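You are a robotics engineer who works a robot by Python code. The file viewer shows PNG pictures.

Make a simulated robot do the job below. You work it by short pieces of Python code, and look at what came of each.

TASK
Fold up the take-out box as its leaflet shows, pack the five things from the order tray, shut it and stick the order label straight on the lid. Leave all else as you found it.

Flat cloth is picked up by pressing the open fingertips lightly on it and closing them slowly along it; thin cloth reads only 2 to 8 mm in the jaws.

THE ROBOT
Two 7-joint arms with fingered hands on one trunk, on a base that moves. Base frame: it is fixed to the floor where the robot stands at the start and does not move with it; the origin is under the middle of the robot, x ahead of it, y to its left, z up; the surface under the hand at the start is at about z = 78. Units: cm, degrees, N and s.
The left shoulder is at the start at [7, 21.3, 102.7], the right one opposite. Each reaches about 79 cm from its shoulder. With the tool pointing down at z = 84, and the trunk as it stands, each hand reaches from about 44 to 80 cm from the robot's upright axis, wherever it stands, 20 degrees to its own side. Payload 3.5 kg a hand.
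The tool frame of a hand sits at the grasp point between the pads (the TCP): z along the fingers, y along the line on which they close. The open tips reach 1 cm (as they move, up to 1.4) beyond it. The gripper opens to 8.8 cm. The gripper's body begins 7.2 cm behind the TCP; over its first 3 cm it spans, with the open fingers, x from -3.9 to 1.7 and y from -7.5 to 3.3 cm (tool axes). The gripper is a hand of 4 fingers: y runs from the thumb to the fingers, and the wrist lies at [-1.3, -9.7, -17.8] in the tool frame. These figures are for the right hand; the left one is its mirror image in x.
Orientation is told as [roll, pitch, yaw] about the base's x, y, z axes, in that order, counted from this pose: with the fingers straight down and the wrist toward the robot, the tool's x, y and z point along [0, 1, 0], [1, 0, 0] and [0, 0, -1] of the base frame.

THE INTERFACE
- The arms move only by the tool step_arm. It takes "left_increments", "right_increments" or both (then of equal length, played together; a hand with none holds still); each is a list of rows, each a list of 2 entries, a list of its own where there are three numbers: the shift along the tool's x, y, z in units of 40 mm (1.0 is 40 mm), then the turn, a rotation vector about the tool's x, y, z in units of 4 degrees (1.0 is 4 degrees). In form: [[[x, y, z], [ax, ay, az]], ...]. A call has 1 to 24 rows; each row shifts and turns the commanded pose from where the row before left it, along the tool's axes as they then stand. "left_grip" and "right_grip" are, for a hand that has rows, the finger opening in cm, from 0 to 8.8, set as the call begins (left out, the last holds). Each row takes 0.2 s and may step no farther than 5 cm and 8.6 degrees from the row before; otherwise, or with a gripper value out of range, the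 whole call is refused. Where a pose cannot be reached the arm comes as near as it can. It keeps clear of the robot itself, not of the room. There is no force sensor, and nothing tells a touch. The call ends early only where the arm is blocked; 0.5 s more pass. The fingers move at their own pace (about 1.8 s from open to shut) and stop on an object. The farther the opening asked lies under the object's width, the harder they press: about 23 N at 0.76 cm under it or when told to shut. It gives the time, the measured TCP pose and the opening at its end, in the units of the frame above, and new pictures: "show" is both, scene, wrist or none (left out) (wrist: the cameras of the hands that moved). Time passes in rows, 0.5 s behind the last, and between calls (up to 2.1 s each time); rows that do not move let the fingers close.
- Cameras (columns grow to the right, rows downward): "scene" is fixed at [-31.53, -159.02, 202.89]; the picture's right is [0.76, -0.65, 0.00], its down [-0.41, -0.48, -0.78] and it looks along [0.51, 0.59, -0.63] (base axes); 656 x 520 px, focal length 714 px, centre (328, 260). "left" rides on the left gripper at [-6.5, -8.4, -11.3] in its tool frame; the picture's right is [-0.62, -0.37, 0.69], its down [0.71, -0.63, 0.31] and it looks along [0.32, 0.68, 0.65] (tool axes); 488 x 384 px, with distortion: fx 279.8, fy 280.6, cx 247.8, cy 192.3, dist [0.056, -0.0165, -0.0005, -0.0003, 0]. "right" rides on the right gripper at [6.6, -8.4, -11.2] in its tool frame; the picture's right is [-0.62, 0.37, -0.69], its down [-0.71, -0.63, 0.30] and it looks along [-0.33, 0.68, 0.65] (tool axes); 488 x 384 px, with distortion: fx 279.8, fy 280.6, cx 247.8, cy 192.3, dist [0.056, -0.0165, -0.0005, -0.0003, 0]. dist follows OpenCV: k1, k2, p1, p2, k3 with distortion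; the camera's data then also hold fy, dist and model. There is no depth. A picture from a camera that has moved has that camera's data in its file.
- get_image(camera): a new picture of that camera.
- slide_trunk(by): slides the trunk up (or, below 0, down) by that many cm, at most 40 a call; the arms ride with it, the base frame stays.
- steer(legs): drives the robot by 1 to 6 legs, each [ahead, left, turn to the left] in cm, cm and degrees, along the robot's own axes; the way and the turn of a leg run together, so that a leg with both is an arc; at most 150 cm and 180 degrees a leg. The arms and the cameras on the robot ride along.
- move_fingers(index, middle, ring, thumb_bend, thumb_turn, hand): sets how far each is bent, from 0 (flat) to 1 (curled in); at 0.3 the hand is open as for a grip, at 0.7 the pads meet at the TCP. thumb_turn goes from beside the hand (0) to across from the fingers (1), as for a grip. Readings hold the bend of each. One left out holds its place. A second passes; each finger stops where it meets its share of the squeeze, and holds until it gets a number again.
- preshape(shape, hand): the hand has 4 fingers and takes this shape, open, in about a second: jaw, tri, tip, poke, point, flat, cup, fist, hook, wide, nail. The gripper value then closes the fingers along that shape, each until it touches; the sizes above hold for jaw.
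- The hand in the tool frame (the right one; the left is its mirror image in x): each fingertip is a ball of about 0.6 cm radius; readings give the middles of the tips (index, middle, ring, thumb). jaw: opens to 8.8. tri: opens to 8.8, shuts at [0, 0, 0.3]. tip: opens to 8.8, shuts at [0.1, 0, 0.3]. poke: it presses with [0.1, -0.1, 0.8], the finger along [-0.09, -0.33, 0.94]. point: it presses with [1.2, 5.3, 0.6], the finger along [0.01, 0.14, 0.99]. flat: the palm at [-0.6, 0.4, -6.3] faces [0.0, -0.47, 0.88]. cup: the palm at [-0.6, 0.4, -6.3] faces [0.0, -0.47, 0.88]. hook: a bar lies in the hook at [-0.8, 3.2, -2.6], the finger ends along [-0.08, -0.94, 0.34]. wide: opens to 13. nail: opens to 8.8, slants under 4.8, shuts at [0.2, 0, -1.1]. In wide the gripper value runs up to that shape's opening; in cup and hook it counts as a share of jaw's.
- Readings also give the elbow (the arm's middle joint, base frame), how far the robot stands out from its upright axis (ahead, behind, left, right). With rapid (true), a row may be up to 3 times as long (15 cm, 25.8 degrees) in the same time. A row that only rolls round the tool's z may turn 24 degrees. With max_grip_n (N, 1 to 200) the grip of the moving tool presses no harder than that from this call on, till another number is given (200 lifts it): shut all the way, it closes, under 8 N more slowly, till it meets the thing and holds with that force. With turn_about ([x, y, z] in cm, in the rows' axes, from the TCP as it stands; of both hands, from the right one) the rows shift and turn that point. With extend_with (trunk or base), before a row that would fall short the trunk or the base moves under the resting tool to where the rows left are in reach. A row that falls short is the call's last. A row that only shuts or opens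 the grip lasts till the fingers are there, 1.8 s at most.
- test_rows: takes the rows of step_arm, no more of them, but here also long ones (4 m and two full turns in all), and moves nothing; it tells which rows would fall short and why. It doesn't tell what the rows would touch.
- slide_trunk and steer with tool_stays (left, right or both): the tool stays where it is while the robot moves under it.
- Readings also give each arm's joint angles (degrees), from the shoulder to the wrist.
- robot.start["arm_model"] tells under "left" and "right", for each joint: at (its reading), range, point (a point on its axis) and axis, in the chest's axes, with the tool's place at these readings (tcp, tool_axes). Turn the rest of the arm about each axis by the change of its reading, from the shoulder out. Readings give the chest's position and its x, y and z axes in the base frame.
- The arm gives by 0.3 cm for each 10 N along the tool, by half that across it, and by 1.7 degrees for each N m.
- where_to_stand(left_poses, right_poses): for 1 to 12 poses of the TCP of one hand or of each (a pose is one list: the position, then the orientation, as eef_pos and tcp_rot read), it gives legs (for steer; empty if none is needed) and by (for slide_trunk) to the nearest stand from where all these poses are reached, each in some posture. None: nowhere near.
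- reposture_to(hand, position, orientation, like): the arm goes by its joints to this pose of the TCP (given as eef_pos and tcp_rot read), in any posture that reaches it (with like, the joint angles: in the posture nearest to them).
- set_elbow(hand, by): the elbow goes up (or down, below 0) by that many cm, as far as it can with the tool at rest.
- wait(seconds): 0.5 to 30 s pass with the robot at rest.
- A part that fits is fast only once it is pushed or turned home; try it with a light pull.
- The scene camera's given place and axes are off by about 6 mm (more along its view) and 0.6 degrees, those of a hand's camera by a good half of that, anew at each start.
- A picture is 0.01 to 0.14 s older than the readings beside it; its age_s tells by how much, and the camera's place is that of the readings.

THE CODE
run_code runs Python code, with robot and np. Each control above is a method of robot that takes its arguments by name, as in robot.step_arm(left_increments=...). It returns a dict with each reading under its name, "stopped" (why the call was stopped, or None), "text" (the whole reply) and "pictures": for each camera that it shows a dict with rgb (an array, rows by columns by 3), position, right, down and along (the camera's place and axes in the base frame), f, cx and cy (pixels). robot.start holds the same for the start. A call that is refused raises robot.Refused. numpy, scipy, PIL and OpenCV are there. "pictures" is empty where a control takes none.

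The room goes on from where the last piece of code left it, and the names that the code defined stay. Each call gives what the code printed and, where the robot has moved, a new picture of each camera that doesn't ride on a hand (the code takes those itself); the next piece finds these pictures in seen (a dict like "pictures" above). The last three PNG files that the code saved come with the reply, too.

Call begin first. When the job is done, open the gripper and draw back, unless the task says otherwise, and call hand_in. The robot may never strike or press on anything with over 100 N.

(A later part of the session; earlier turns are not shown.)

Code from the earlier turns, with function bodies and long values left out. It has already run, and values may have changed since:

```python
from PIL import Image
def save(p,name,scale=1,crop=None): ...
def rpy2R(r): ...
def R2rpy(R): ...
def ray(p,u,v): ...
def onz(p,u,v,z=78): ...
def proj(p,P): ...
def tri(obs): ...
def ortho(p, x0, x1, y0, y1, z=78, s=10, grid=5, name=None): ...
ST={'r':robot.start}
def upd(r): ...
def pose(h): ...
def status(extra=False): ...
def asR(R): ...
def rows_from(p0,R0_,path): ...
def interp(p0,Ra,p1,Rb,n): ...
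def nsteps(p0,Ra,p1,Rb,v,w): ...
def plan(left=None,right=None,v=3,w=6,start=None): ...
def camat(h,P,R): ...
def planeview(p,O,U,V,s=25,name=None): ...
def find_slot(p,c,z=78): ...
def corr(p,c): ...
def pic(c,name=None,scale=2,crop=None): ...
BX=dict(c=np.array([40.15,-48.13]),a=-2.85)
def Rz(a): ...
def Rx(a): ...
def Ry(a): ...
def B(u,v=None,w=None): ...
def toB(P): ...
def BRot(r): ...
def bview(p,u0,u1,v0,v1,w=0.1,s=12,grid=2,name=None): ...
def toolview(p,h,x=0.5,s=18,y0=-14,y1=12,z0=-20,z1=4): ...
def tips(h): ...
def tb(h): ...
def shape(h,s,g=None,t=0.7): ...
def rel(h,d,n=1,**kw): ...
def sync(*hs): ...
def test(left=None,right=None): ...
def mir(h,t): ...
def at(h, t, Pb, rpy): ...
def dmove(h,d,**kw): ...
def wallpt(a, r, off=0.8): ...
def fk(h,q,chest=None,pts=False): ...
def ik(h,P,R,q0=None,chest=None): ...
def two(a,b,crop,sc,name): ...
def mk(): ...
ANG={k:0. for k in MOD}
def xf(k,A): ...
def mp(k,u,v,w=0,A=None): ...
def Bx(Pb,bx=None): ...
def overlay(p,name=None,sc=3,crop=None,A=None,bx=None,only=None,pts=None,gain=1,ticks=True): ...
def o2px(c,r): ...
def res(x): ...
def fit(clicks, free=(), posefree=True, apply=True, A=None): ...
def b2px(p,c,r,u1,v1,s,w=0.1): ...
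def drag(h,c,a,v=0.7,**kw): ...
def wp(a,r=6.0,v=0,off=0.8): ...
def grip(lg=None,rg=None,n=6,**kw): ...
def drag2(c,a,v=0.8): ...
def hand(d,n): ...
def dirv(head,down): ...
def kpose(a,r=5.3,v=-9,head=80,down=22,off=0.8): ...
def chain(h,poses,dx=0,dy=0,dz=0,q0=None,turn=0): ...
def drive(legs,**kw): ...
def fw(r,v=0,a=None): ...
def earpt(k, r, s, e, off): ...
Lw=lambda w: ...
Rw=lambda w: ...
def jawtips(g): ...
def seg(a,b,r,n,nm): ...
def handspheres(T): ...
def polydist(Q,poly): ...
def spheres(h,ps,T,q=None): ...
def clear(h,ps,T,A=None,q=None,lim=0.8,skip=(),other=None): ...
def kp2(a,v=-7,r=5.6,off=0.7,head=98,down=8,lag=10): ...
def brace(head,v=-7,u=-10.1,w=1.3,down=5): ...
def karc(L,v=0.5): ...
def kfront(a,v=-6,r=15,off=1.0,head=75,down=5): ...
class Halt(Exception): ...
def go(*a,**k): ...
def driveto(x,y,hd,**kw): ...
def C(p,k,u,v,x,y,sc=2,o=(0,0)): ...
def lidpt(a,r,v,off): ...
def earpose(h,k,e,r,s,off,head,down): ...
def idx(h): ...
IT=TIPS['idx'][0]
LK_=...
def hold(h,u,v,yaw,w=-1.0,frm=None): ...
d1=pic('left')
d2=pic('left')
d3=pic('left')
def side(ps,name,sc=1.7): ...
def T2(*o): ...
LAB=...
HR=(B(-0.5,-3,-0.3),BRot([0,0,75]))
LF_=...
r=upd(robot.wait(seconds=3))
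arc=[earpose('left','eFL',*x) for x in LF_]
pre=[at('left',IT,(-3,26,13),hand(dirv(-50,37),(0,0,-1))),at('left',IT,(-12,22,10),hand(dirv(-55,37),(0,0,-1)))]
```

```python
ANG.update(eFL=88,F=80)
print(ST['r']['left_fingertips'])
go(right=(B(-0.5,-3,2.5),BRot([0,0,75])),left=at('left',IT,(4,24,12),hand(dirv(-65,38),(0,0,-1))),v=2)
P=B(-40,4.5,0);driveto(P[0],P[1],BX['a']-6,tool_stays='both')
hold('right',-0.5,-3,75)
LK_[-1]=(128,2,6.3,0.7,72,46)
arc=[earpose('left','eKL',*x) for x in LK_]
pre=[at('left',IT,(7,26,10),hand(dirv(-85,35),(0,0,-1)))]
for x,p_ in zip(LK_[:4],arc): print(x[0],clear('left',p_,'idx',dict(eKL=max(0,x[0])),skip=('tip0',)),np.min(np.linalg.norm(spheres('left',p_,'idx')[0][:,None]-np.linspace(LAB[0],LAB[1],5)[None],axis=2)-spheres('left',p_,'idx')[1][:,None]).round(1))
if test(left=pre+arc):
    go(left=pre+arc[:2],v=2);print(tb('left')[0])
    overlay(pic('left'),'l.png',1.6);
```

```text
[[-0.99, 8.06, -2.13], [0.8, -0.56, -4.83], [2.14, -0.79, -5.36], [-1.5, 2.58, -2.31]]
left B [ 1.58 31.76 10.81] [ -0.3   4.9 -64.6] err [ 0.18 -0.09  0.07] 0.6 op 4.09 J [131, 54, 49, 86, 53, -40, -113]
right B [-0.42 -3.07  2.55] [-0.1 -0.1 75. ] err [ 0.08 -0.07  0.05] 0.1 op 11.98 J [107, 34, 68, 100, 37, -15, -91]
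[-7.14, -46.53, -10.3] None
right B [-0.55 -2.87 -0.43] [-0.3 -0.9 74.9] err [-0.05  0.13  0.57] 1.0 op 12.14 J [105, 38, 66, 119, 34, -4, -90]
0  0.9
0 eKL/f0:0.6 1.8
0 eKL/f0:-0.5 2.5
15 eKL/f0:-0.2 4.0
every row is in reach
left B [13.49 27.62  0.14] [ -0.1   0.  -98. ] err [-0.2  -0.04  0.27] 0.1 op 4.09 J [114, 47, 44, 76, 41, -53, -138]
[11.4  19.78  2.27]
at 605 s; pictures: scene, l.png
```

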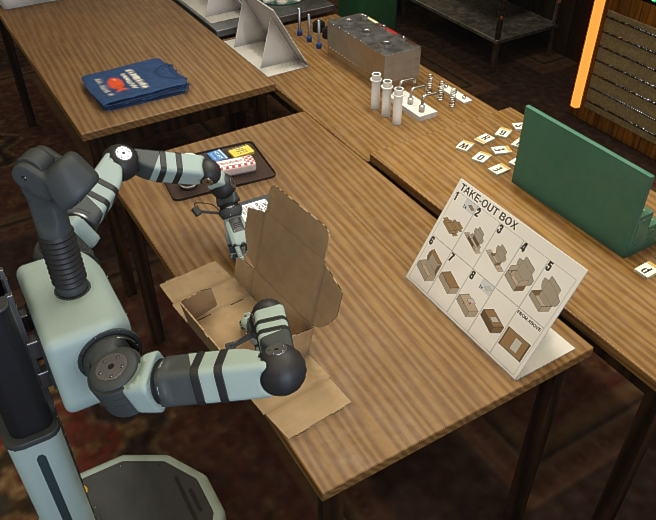

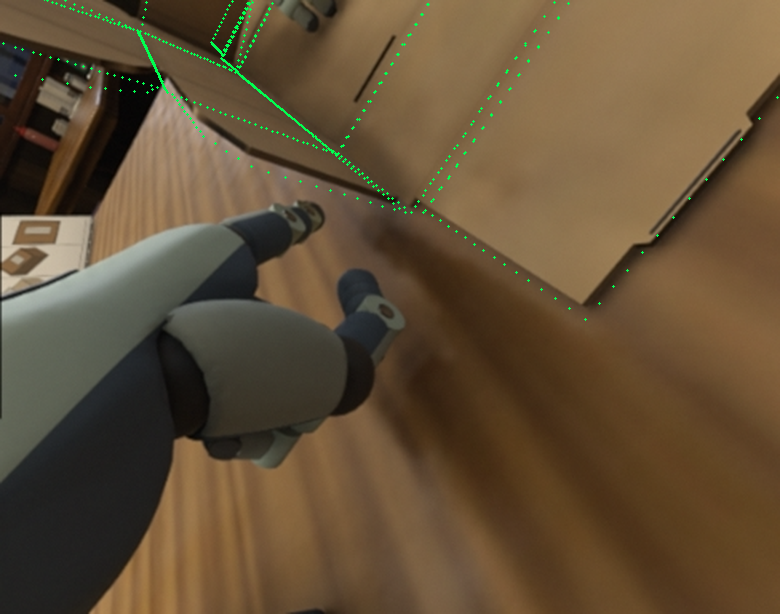

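```python
go(left=arc[2:],v=0.6,w=3,touch=True);print(tb('left')[0]);p1=pic('right')
go(left=arc[::-1][1:6],v=1,w=4)
go(left=at('left',IT,(2,19,12),hand(dirv(-50,40),(0,0,-1))),v=2)
pr=pic('right');pl=pic('left');s=pic('scene')
Image.fromarray(np.hstack([overlay(p1,None,1.6,A=dict(ANG,eKL=128)),overlay(pr,None,1.6,A=dict(ANG,eKL=90))])).save('r.png');overlay(pl,'l.png',2,A=dict(ANG,eKL=90));
overlay(s,'s.png',4,(140,180,400,450),A=dict(ANG,eKL=90));
```

```text
left B [ 2.67 18.01  2.93] [  0.2  12.7 -72.3] err [-0.02  0.03 -0.21] 0.4 op 4.08 J [124, 53, 57, 122, 50, -12, -85]
[4.13 9.68 3.2 ]
left B [ 5.37 25.35  1.55] [  0.    4.  -88.9] err [ 0.01  0.23 -0.24] 0.1 op 3.87 J [124, 63, 49, 108, 48, -30, -121]
left B [-2.53 25.81 10.95] [  0.1   6.9 -50. ] err [ 0.04 -0.13 -0.07] 0.1 op 3.87 J [148, 79, 59, 138, 70, -17, -68]
at 618 s; pictures: scene, r.png, l.png, s.png
```

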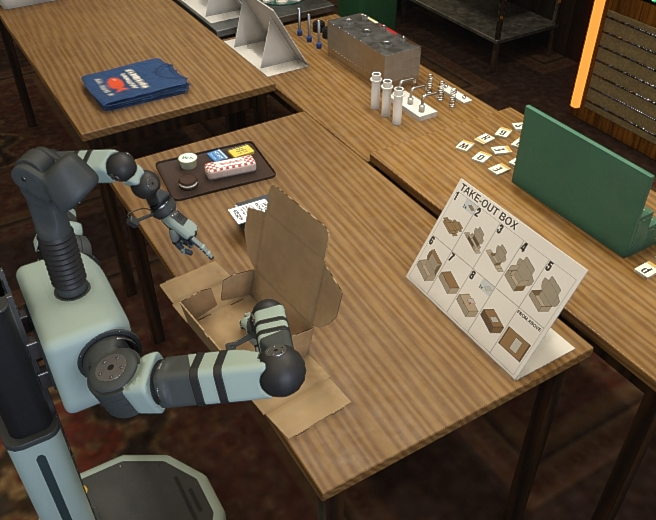

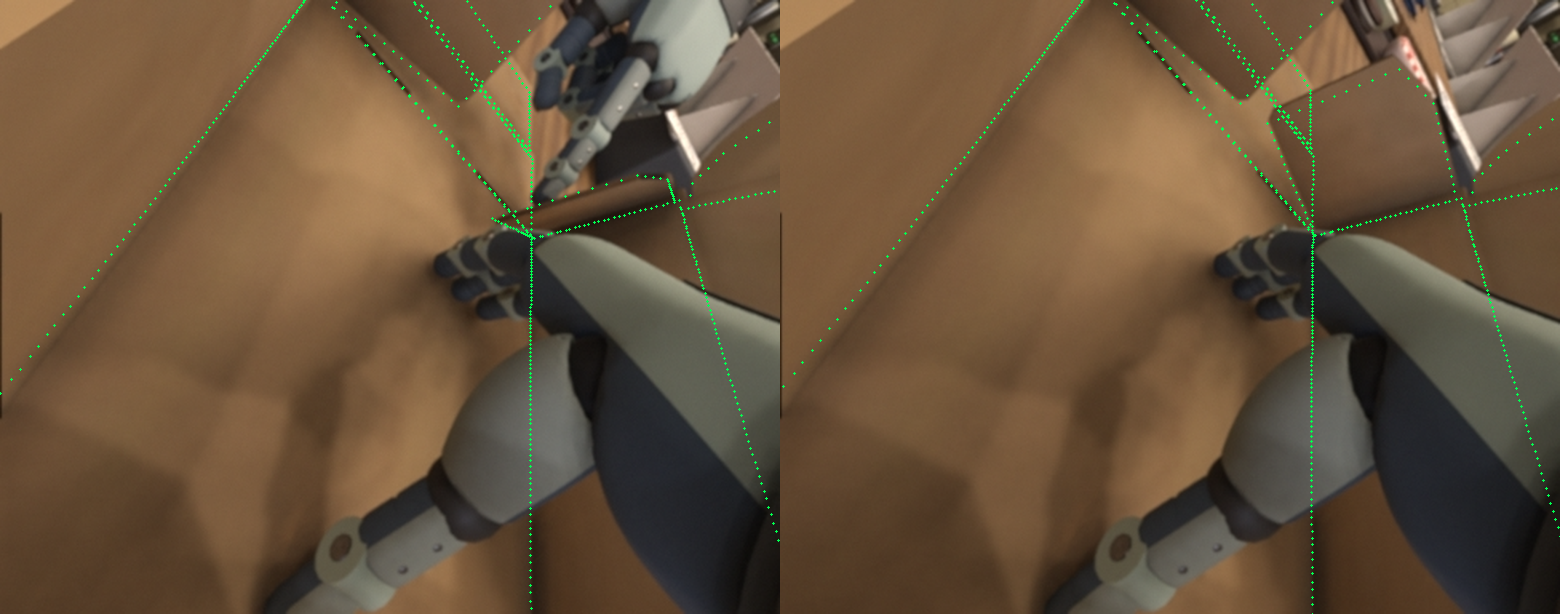

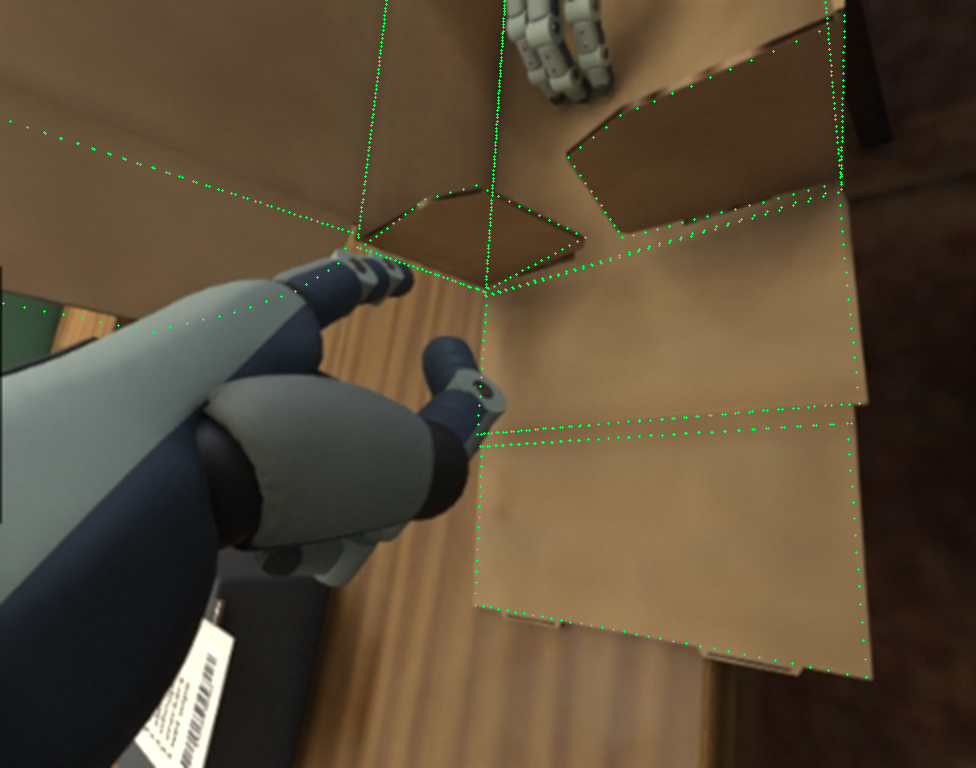

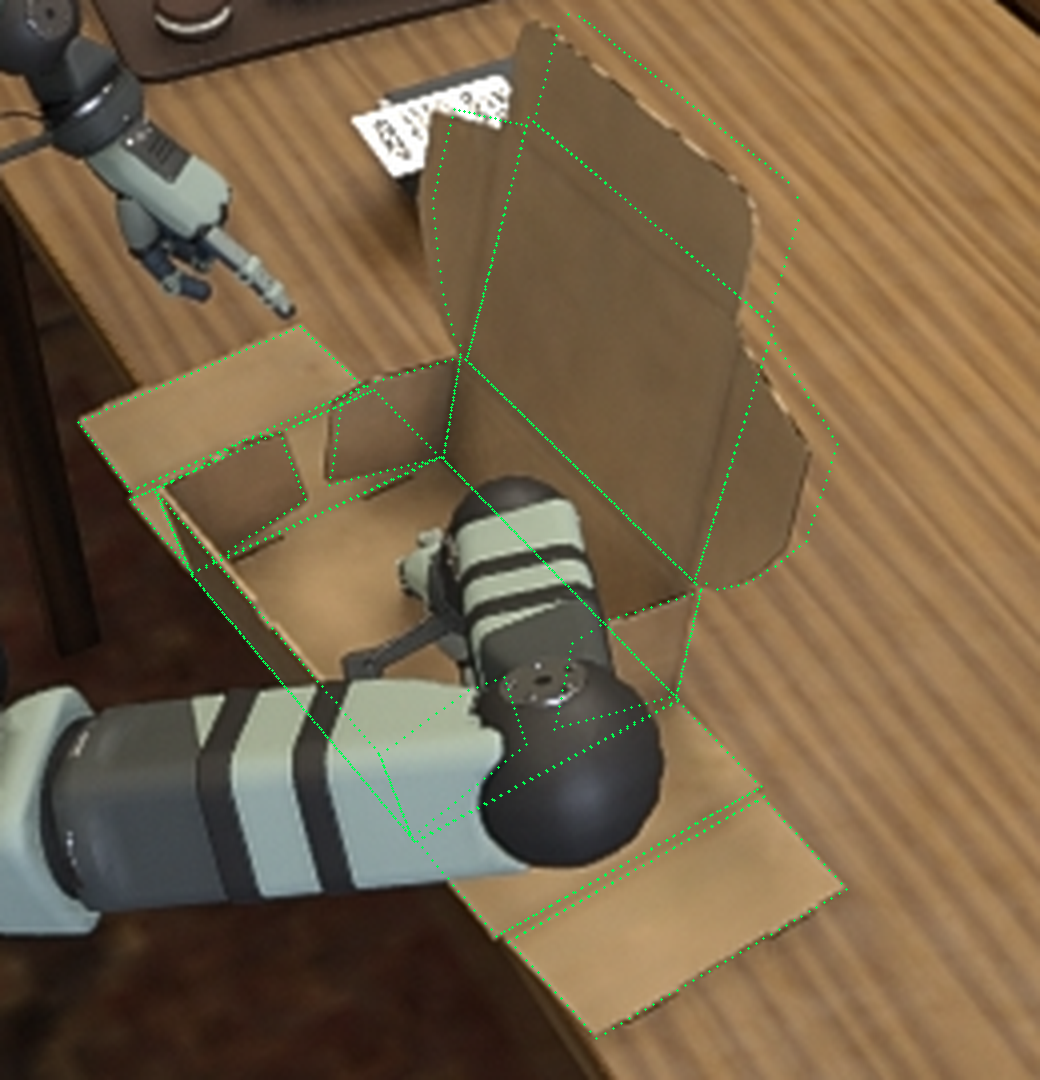

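```python
ANG.update(eKL=90,K=78,lid=-2)
def presspose(h,u,w,head=90,down=15):
    sg=1 if h=='left' else -1
    return at(h,IT,(u,sg*11.7,w-1.5*np.tan(np.radians(down))),hand(dirv(-sg*head,down),(0,0,-1)))
pa=[presspose('left',3.7,11,75),presspose('left',3.7,9.6,75),presspose('left',3.5,8.2,75)]
pb=[presspose('left',3.7,11,75),presspose('left',-3.7,11,85),presspose('left',-3.7,9.6,85),presspose('left',-3.5,8.2,85)]
for p_ in(pa[-1],pb[-1]): print(clear('left',p_,'idx',dict(K=90,F=90),other=spheres('right',pose('right'),'wide')))
if test(left=pa+pb):
    go(left=pa[:2],v=2);go(left=pa[2],v=0.3,touch=True);print(tb('left')[0]);s1=pic('scene');r=upd(robot.wait(seconds=1))
    go(left=pa[1],v=0.3);go(left=pb[:3],v=2);go(left=pb[3],v=0.3,touch=True);print(tb('left')[0]);s2=pic('scene');r=upd(robot.wait(seconds=1))
    go(left=[pb[2],presspose('left',-3.7,12,85)],v=0.5);s=pic('scene')
    Image.fromarray(np.hstack([overlay(q,None,2.6,(150,180,360,400),A=dict(ANG,K=90,lid=0,F=90)) for q in(s1,s2,s)])).save('s.png')
```

```text
eKL/f0:0.3 eKL/tip0:0.7
eFL/f0:0.3
every row is in reach
left B [ 2.69 18.69  4.85] [  0.2 -17.9 -75.1] err [-0.11 -0.09  0.03] 0.2 op 3.87 J [125, 78, 47, 125, 27, -20, -105]
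left B [ 2.46 18.74  3.5 ] [  0.1 -18.1 -75.1] err [-0.14 -0.04  0.08] 0.1 op 3.94 J [124, 78, 45, 125, 25, -20, -106]
[ 3.31 11.74  7.88]
left B [ 2.54 18.77  4.67] [  0.2 -18.1 -75.1] err [-0.26 -0.01 -0.15] 0.2 op 4.06 J [126, 78, 46, 125, 27, -21, -105]
left B [-3.26 18.73  4.94] [ -0.1 -17.9 -84.9] err [ 0.1  -0.1   0.12] 0.2 op 3.86 J [130, 85, 46, 132, 35, -26, -111]
left B [-3.22 18.65  3.4 ] [ -0.3 -18.  -84.9] err [-0.06 -0.18 -0.02] 0.3 op 4.03 J [128, 84, 44, 131, 32, -25, -113]
[-3.46 11.62  7.72]
left B [-3.35 18.9   7.36] [ -0.1 -17.9 -84.8] err [0.01 0.08 0.14] 0.3 op 4.13 J [134, 86, 48, 133, 38, -29, -107]
at 630 s; pictures: scene, s.png
```

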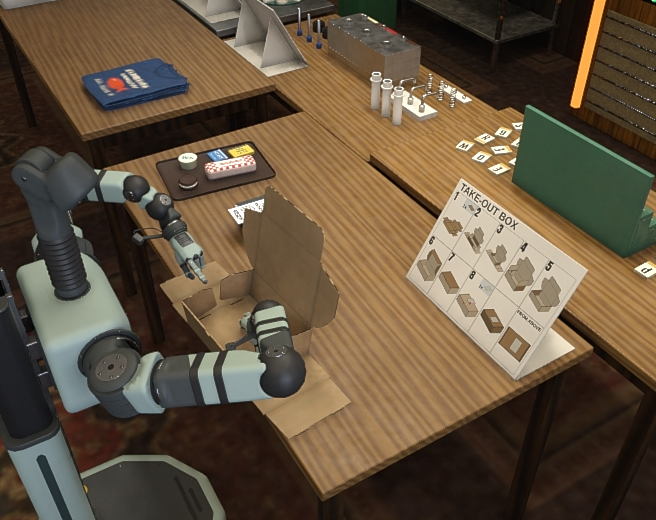

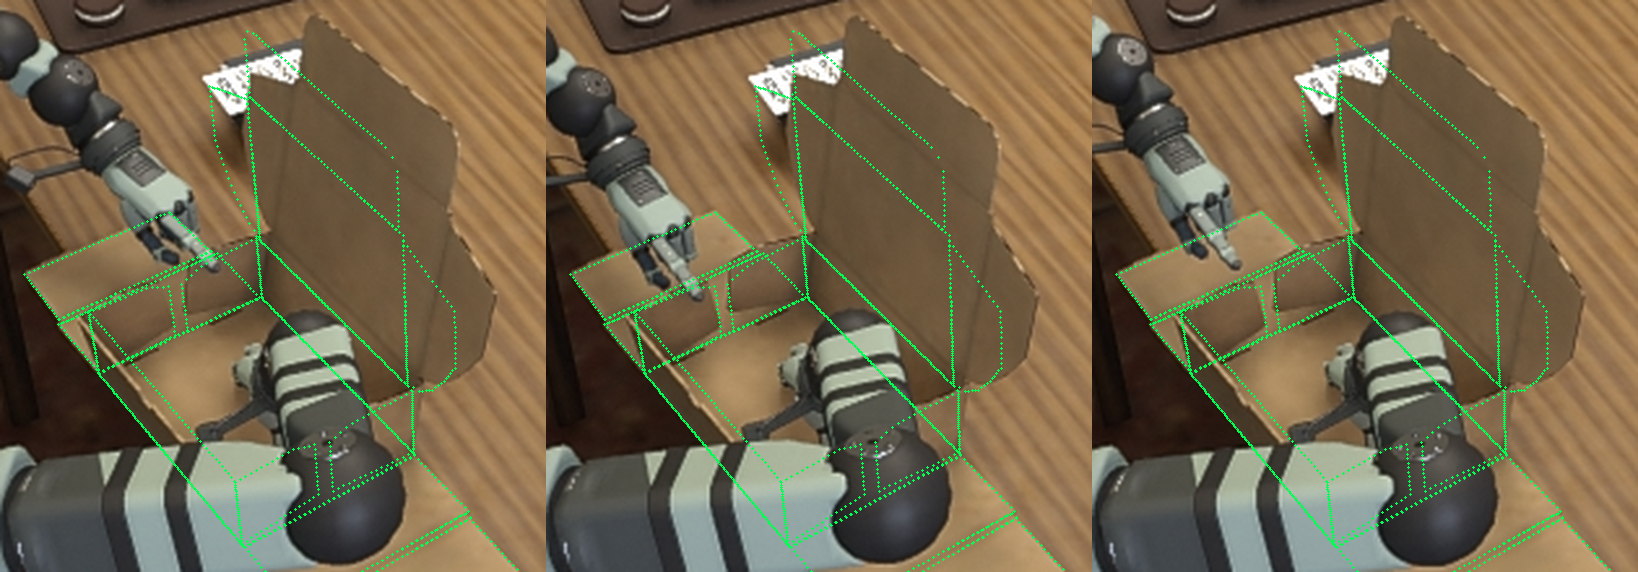

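```python
ANG.update(K=80,F=81,lid=-2)
def labdist(h,p_,T):
    C_,r_,n_=spheres(h,p_,T);d=np.linalg.norm(C_[:,None]-np.linspace(LAB[0],LAB[1],5)[None],axis=2)-r_[:,None];return d.min().round(1)
Hb=hand(dirv(-94,22),(0,0,-1))
pa=[at('left',IT,(5,19,12),hand(dirv(-85,22),(0,0,-1))),at('left',IT,(11.3,18,7),Hb),at('left',IT,(11.6,10.5,5.5),Hb),at('left',IT,(9.6,10.5,5.5),Hb)]
for p_ in pa: print(clear('left',p_,'idx'),labdist('left',p_,'idx'))
Hf=hand(dirv(-62,25),(0,0,-1))
pb=[at('left',IT,(-9,14,12),Hf),at('left',IT,(-12.2,11,7),Hf),at('left',IT,(-12,9.5,6),Hf),at('left',IT,(-9.3,9.5,6),Hf)]
test(left=pa+pa[::-1][1:]+pb)
```

```text
11.9
 4.4
K/f0:0.5 lid/f0:0.5 eKL/f0:0.6 DL/f0:0.3 5.7
K/f0:-0.3 K/tip0:-0.2 lid/f0:0.1 eKL/f0:-0.5 DL/f0:-0.2 DL/palm:0.6 6.6
left hand would fall short: row 8, 9, 10, 11 (row 8: joint 4 at its end (1 is at the shoulder); short by 5.8 cm and 8.0 degrees; the last pose is in reach with the trunk moved by 15.0 cm; with extend_with the robot looks for a place from which the rows are in reach)
at 630 s; pictures: scene
```

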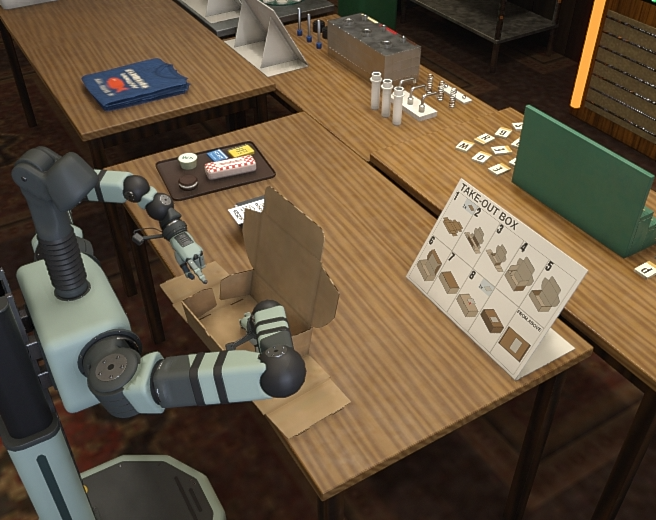

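```python
pa[0]=at('left',IT,(5,21,12),hand(dirv(-85,22),(0,0,-1)))
pa[2]=at('left',IT,(11.8,10.5,5.0),Hb);pa[3]=at('left',IT,(9.5,10.5,5.0),Hb)
go(left=[at('left',IT,(-2,21,12),hand(dirv(-85,22),(0,0,-1)))]+pa[:3],v=2)
go(left=pa[3],v=0.3,touch=True);print(tb('left')[0]);s1=pic('scene');r=upd(robot.wait(seconds=2))
go(left=pa[2],v=0.4);go(left=pa[1::-1],v=1.5);s=pic('scene')
Image.fromarray(np.hstack([overlay(q,None,3.6,(150,180,360,400),A=dict(ANG,K=90,lid=0)) for q in(s1,s)])).save('s.png')
```

```text
left B [13.17 17.93  1.53] [ -0.4 -11.3 -93.9] err [-0.12 -0.04  0.01] 0.5 op 4.13 J [106, 49, 58, 85, 31, -47, -122]
left B [11.04 17.9   1.56] [  0.  -10.7 -94.3] err [ 0.06 -0.07  0.04] 0.4 op 4.23 J [107, 53, 60, 91, 34, -43, -122]
[ 9.28 10.25  5.39]
left B [13.26 17.91  1.7 ] [  0.5 -11.1 -94.4] err [-0.03 -0.05  0.18] 0.6 op 4.44 J [106, 49, 59, 85, 33, -47, -123]
left B [ 5.34 28.58  8.71] [  0.2 -10.9 -85.2] err [ 0.05 -0.03  0.19] 0.3 op 4.44 J [134, 75, 50, 104, 52, -45, -125]
at 643 s; pictures: scene, s.png
```

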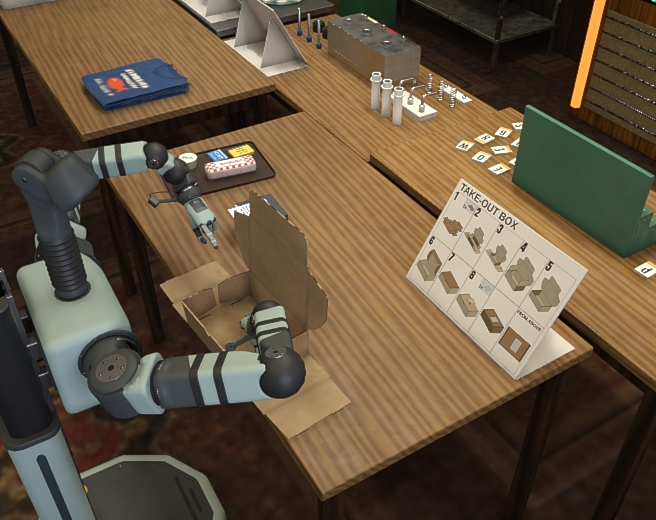

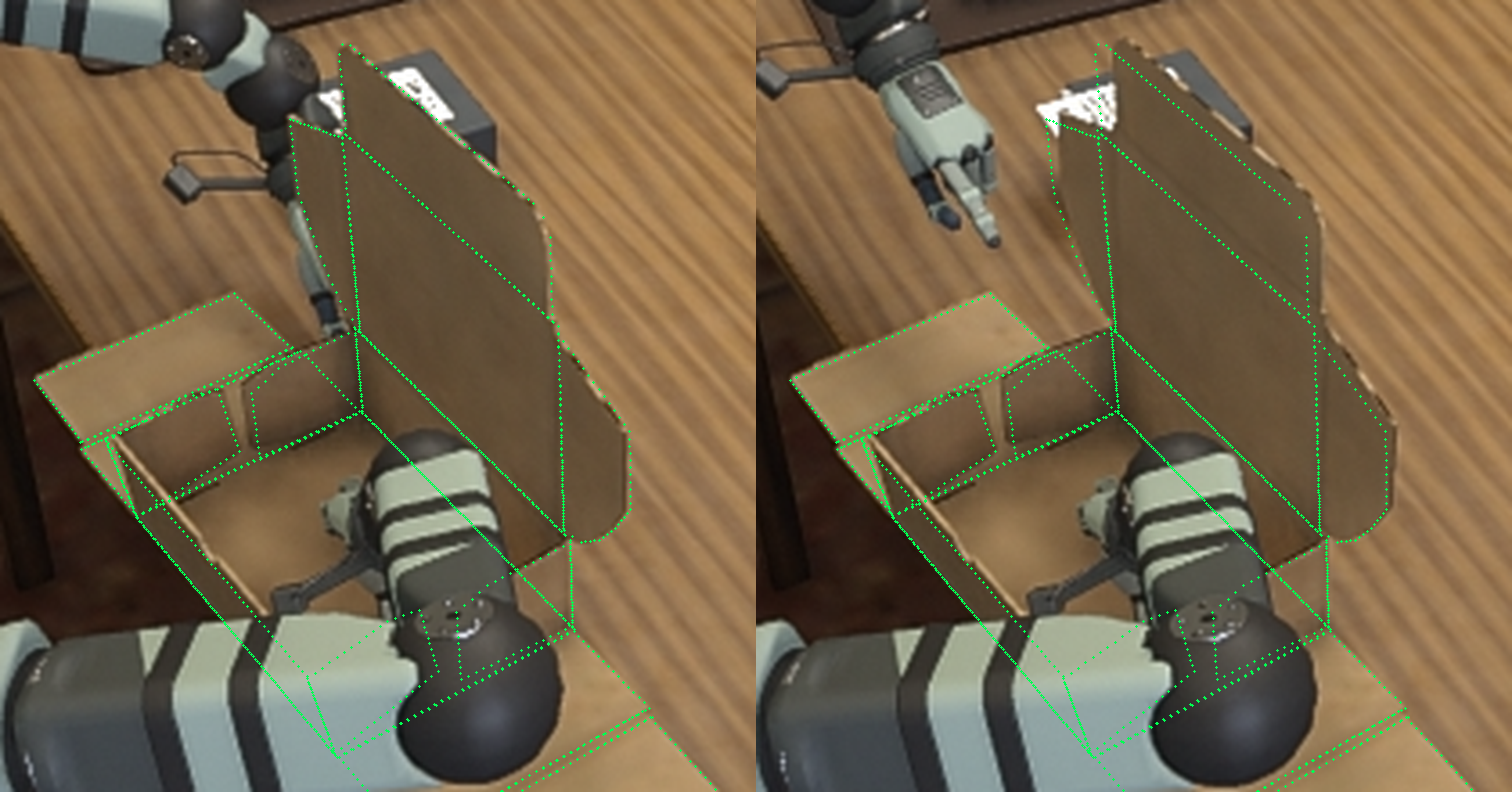

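```python
ANG.update(K=89,lid=-2,eKL=88)
go(right=(B(-0.5,-3,2.5),BRot([0,0,75])),left=at('left',IT,(-2,21,13),hand(dirv(-70,25),(0,0,-1))),v=2)
P=B(-52,0,0);driveto(P[0],P[1],BX['a'],tool_stays='both')
hold('right',0,-3,75)
pb=[at('left',IT,(-11,15,12),Hf),at('left',IT,(-12.2,11,7),Hf),at('left',IT,(-12,9.5,5.5),Hf),at('left',IT,(-9.2,9.5,5.5),Hf)]
if test(left=pb):
    go(left=pb[:3],v=2);go(left=pb[3],v=0.3,touch=True);print(tb('left')[0]);s1=pic('scene');r=upd(robot.wait(seconds=3))
    go(left=pb[2],v=0.4);s=pic('scene')
    Image.fromarray(np.hstack([overlay(q,None,3.6,(150,220,360,440),A=dict(ANG,F=90)) for q in(s1,s)])).save('s.png')
```

```text
left B [-3.61 28.68  9.75] [ -0.2  -8.2 -70.2] err [ 0.13  0.09 -0.17] 0.3 op 4.44 J [146, 100, 60, 132, 71, -30, -106]
right B [-0.65 -2.96  2.43] [ 0.1  0.  74.9] err [-0.15  0.04 -0.07] 0.1 op 11.99 J [109, 38, 68, 120, 36, -7, -86]
[-18.8, -49.56, -3.5] None
right B [-0.01 -2.94 -0.31] [-0.5 -1.  74.7] err [-0.01  0.06  0.69] 1.1 op 12.08 J [104, 29, 64, 92, 32, -16, -93]
every row is in reach
left B [-14.66  16.72   2.39] [  0.   -8.1 -61.8] err [ 0.12 -0.05 -0.03] 0.3 op 4.44 J [119, 76, 55, 137, 35, -2, -92]
left B [-12.1   16.66   2.49] [ -0.1  -8.1 -61.9] err [-0.12 -0.11  0.07] 0.2 op 4.49 J [118, 71, 55, 131, 33, -4, -92]
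[-10.04   8.64   6.65]
left B [-14.84  16.82   2.5 ] [ -0.   -8.2 -62.3] err [-0.06  0.05  0.08] 0.3 op 4.49 J [120, 76, 54, 137, 35, -2, -92]
at 662 s; pictures: scene, s.png
```

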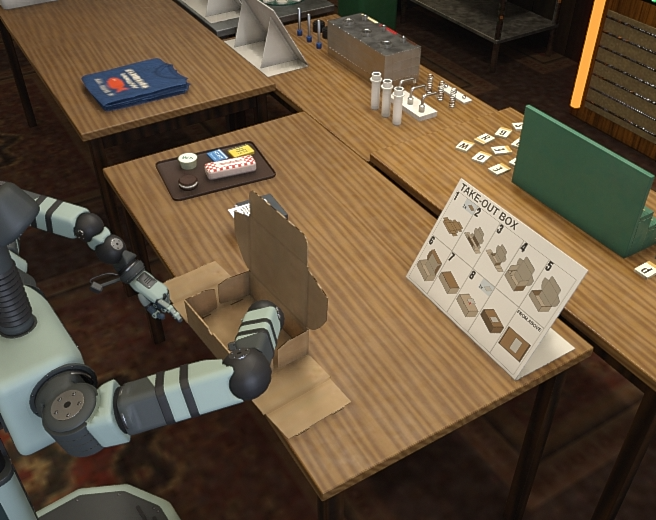

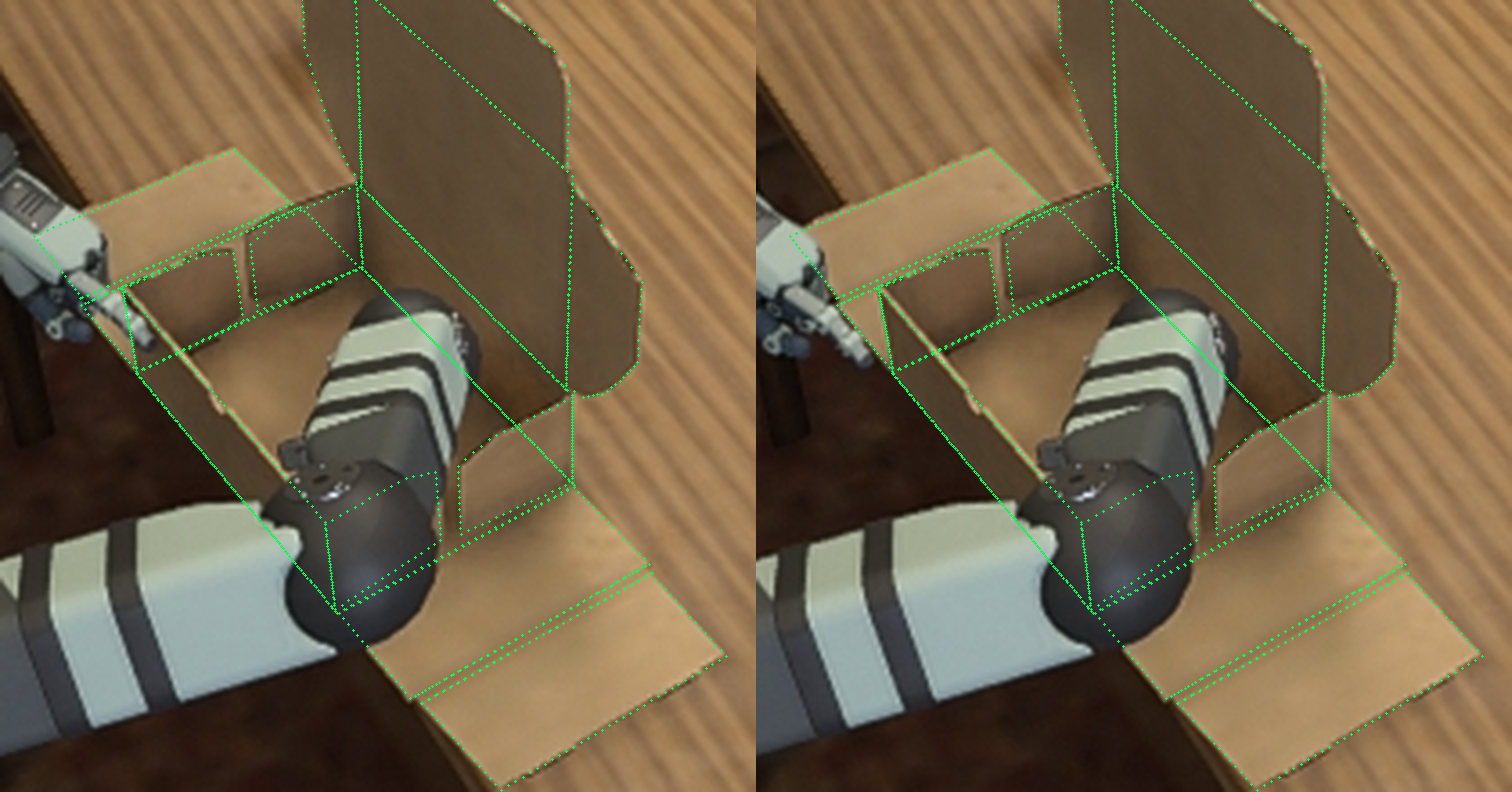

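```python
ANG.update(F=90)
def sidept(h,S,r,u,off):
    sg=1 if h=='left' else -1;t=np.radians(S)
    return np.array([u,sg*(13.4+r*np.cos(t)+off*np.sin(t)),r*np.sin(t)-off*np.cos(t)])
def spose(h,S,r,u,off,head,down):
    sg=1 if h=='left' else -1
    return at(h,IT,sidept(h,S,r,u,off),hand(dirv(-sg*head,down),(0,0,-1)))
pre=[at('left',IT,(-12.5,16,6),hand(dirv(-50,15),(0,0,-1))),at('left',IT,(-11.5,22,3),hand(dirv(-40,3),(0,0,-1))),at('left',IT,(-11,22.5,-1.7),hand(dirv(-40,0),(0,0,-1))),spose('left',0,6.6,-6.9,1.6,40,0)]
LS=[(5,6.6,-6.9,0.6,40,0),(20,6.6,-6.7,0.4,42,0),(35,6.6,-6.3,0.4,47,3),(50,6.6,-5.8,0.4,54,6),(65,6.6,-5.3,0.4,60,10),(80,6.6,-5,0.5,65,14),(86,6.6,-5,0.6,67,15)]
arc=[spose('left',*x) for x in LS]
for p_ in pre: print(clear('left',p_,'idx'))
for x,p_ in zip(LS,arc): print(x[0],clear('left',p_,'idx',dict(SL=x[0]),skip=('tip0',)))
test(left=pre+arc)
```

```text
SL/f0:-0.3 rL/f0:-0.3 IL/f0:0
5 SL/f0:-0.7 rL/f0:-0.5 IL/f0:-0 IL/f2:0.8
20 SL/f0:-0.7 rL/f0:-0.8 IL/f0:-0.3
35 SL/f0:-0.5 rL/f0:-0.5 IL/f0:-0.6
50 SL/f0:-0.2 rL/f0:0.1 IL/f0:0.1
65 SL/f0:0.1 rL/f0:0.3 IL/f0:0.7
80 SL/f0:0.4 rL/f0:0.6
86 SL/f0:0.6
every row is in reach
at 662 s; pictures: scene
```

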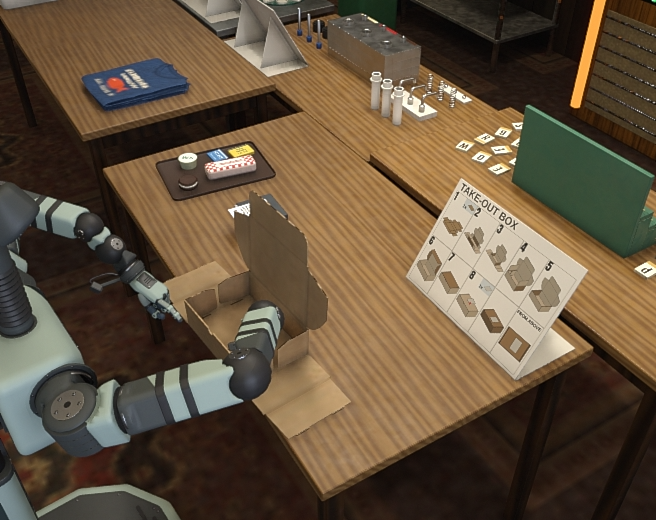

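```python
pre[2]=at('left',IT,(-11,22.5,-2.0),hand(dirv(-40,0),(0,0,-1)));pre[3]=spose('left',0,6.6,-6.9,1.9,40,0)
go(left=pre,v=1.5);print(tb('left')[0])
go(left=arc[:4],v=0.5,w=3,touch=True);print(tb('left')[0]);s1=pic('scene')
go(left=arc[4:],v=0.5,w=3,touch=True);print(tb('left')[0]);s=pic('scene');pr=pic('right')
Image.fromarray(np.hstack([overlay(q,None,3.6,(140,200,360,420),A=dict(ANG,SL=a)) for q,a in((s1,50),(s,85))])).save('s.png')
overlay(pr,'r.png',1.5,A=dict(ANG,SL=85));
```

```text
left B [-10.57  24.54  -7.86] [  0.1 -33.  -40. ] err [0.08 0.14 0.1 ] 0.1 op 4.46 J [152, 108, -8, 120, 2, -6, -127]
[-7.81 19.42 -0.67]
left B [-8.75 23.6  -0.66] [ -0.3 -27.  -54. ] err [-0.02 -0.01 -0.03] 0.3 op 3.5 J [144, 78, 4, 121, -4, -15, -106]
[-8.22 17.75  5.31]
left B [-6.78 21.24  2.2 ] [  0.3 -18.1 -67.1] err [ 0.1  -0.11  0.03] 0.3 op 3.45 J [139, 60, 14, 115, -2, -25, -99]
[-7.35 14.52  7.26]
at 672 s; pictures: scene, s.png, r.png
```

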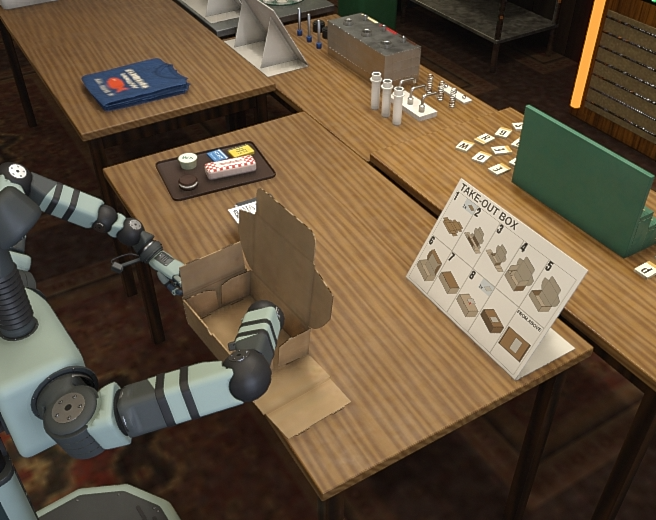

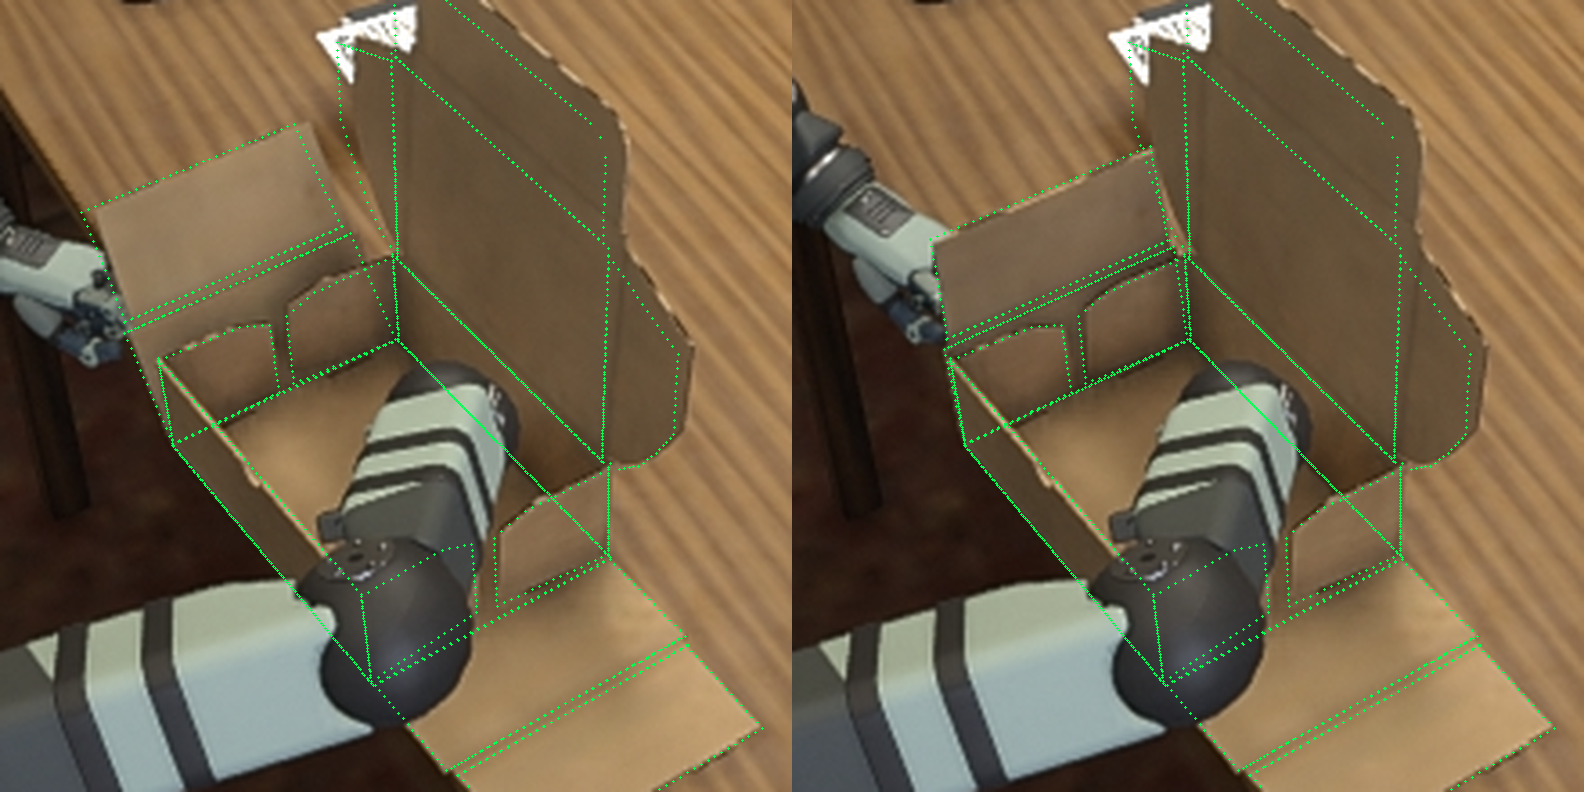

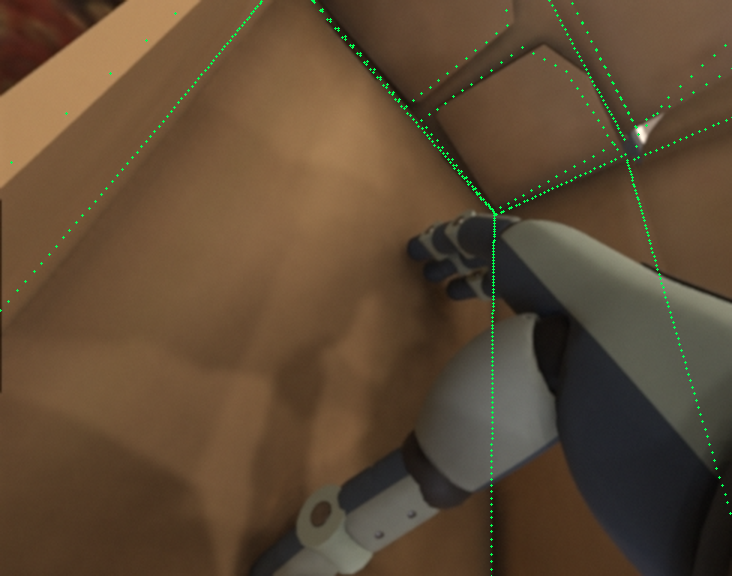

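```python
go(left=[spose('left',65,6.6,-6,0.8,62,10),spose('left',45,7,-7,1.2,55,8),at('left',IT,(-13,23,4),hand(dirv(-50,10),(0,0,-1))),at('left',IT,(-13,26,12),hand(dirv(-60,25),(0,0,-1)))],v=1.2)
shape('left','jaw',7.5,0.5);print(ST['r']['left_fingertips'],ST['r']['left_bend'])
go(left=(B(-14,24,12),BRot([0,-15,-25])))
s=pic('scene');pl=pic('left')
ANG.update(K=86,lid=-2)
overlay(s,'s.png',4,(140,200,360,420),A=dict(ANG,SL=50));overlay(pl,'l.png',2,A=dict(ANG,SL=50));
```

```text
left B [-16.2   33.18   8.95] [  0.1  -7.9 -60.2] err [-0.17  0.01  0.03] 0.2 op 3.48 J [164, 26, -47, 123, -47, -36, -86]
[[-0.52, 4.47, 0.36], [0.93, 4.33, 0.26], [2.33, 4.44, 0.02], [-0.02, -4.37, 0.39]] [0.36, 0.36, 0.36, 0.33, 0.98]
STOPPED None ['left hand out of reach, approached as far as the arm can: row 5 (row 5: joint 4 at its end (1 is at the shoulder); short by 0.7 cm and 2.0 degrees)']
left B [-14.4   26.16  11.35] [  0.5 -13.5 -33.5] err [-0.4   2.16 -0.65] 8.5 op 7.69 J [156, 2, -56, 144, -70, -4, -70]
Traceback (most recent call last):
  File "code93", line 4, in <module>
    go(left=(B(-14,24,12),BRot([0,-15,-25])))
    ~~^^^^^^^^^^^^^^^^^^^^^^^^^^^^^^^^^^^^^^^
  File "code64", line 6, in go
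    if not ST['ok']: raise Halt('move stopped')
                     ^^^^^^^^^^^^^^^^^^^^^^^^^^
Halt: move stopped
at 682 s; pictures: scene
```

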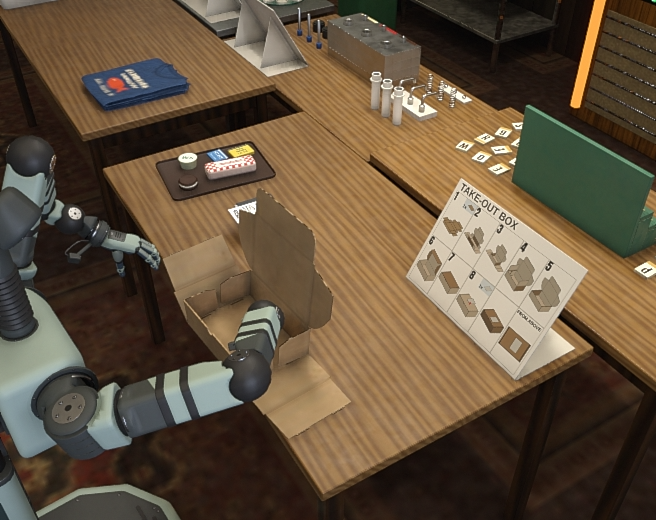

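```python
s=pic('scene');pl=pic('left')
ANG.update(K=86,lid=-2,SL=55)
overlay(s,'s.png',4,(140,200,360,420));overlay(pl,'l.png',2);
def inner(S,phi,r,off):
    # (outward, up) of a point off the inner panel's outer face, r from its root
    a=np.radians(S);p=8.3*np.array([np.cos(a),np.sin(a)]);a2=np.radians(S+phi/2);p=p+0.7*np.array([np.cos(a2),np.sin(a2)]);a3=np.radians(S+phi)
    return p+r*np.array([np.cos(a3),np.sin(a3)])+off*np.array([np.sin(a3),-np.cos(a3)])
def jpose(h,f,g,pitch,u=0):
    sg=1 if h=='left' else -1
    return at(h,jawtips(g)[1],(u,sg*(13.4+f[0]),f[1]),[0,pitch,-sg*90])
def pinchpose(phi,r,th,offo=0.7):
    f=inner(90,phi,r,offo);t=np.array(th,float);d=f-t;L=np.linalg.norm(d)
    return f,L-1.2,-np.degrees(np.arctan2(d[1],-d[0]))
for phi,r,th in[(60,5,(0.8,5)),(75,5,(0.8,5)),(90,5,(0.7,4.8)),(105,5,(0.7,4.6)),(120,5,(0.7,4.4)),(135,5,(0.7,4.3)),(150,4.8,(0.7,4.1)),(165,4.6,(0.7,4.0)),(180,4.4,(0.7,3.9))]:
    f,g,p=pinchpose(phi,r,th);print(phi,f,round(g,1),round(p),clear('left',jpose('left',f,min(g,8.8),p),min(g,8.8),dict(SL=90,rL=phi/2,IL=phi/2),lim=0.5,skip=('tip0','tip1','tip2','tip3')))
```

```text
60 [-4.33 12.01] 7.5 -54 
75 [-5.07 10.83] 7.1 -45 
90 [-5.49  9.49] 6.6 -37 
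105 [-5.57  8.11] 6.0 -29 
120 [-5.29  6.76] 5.2 -21 eFL/th:0.5 SL/th:0.4
135 [-4.68  5.53] 4.3 -13 eFL/th:0.3 SL/th:0.3
150 [-3.68  4.67] 3.2 -7 eFL/th:0.3 SL/th:0.3
165 [-2.56  4.13] 2.1 -2 eFL/th:0.3 SL/th:0.3
180 [-1.4  3.9] 0.9 0 eFL/th:0.4 SL/th:0.4
at 682 s; pictures: s.png, l.png
```

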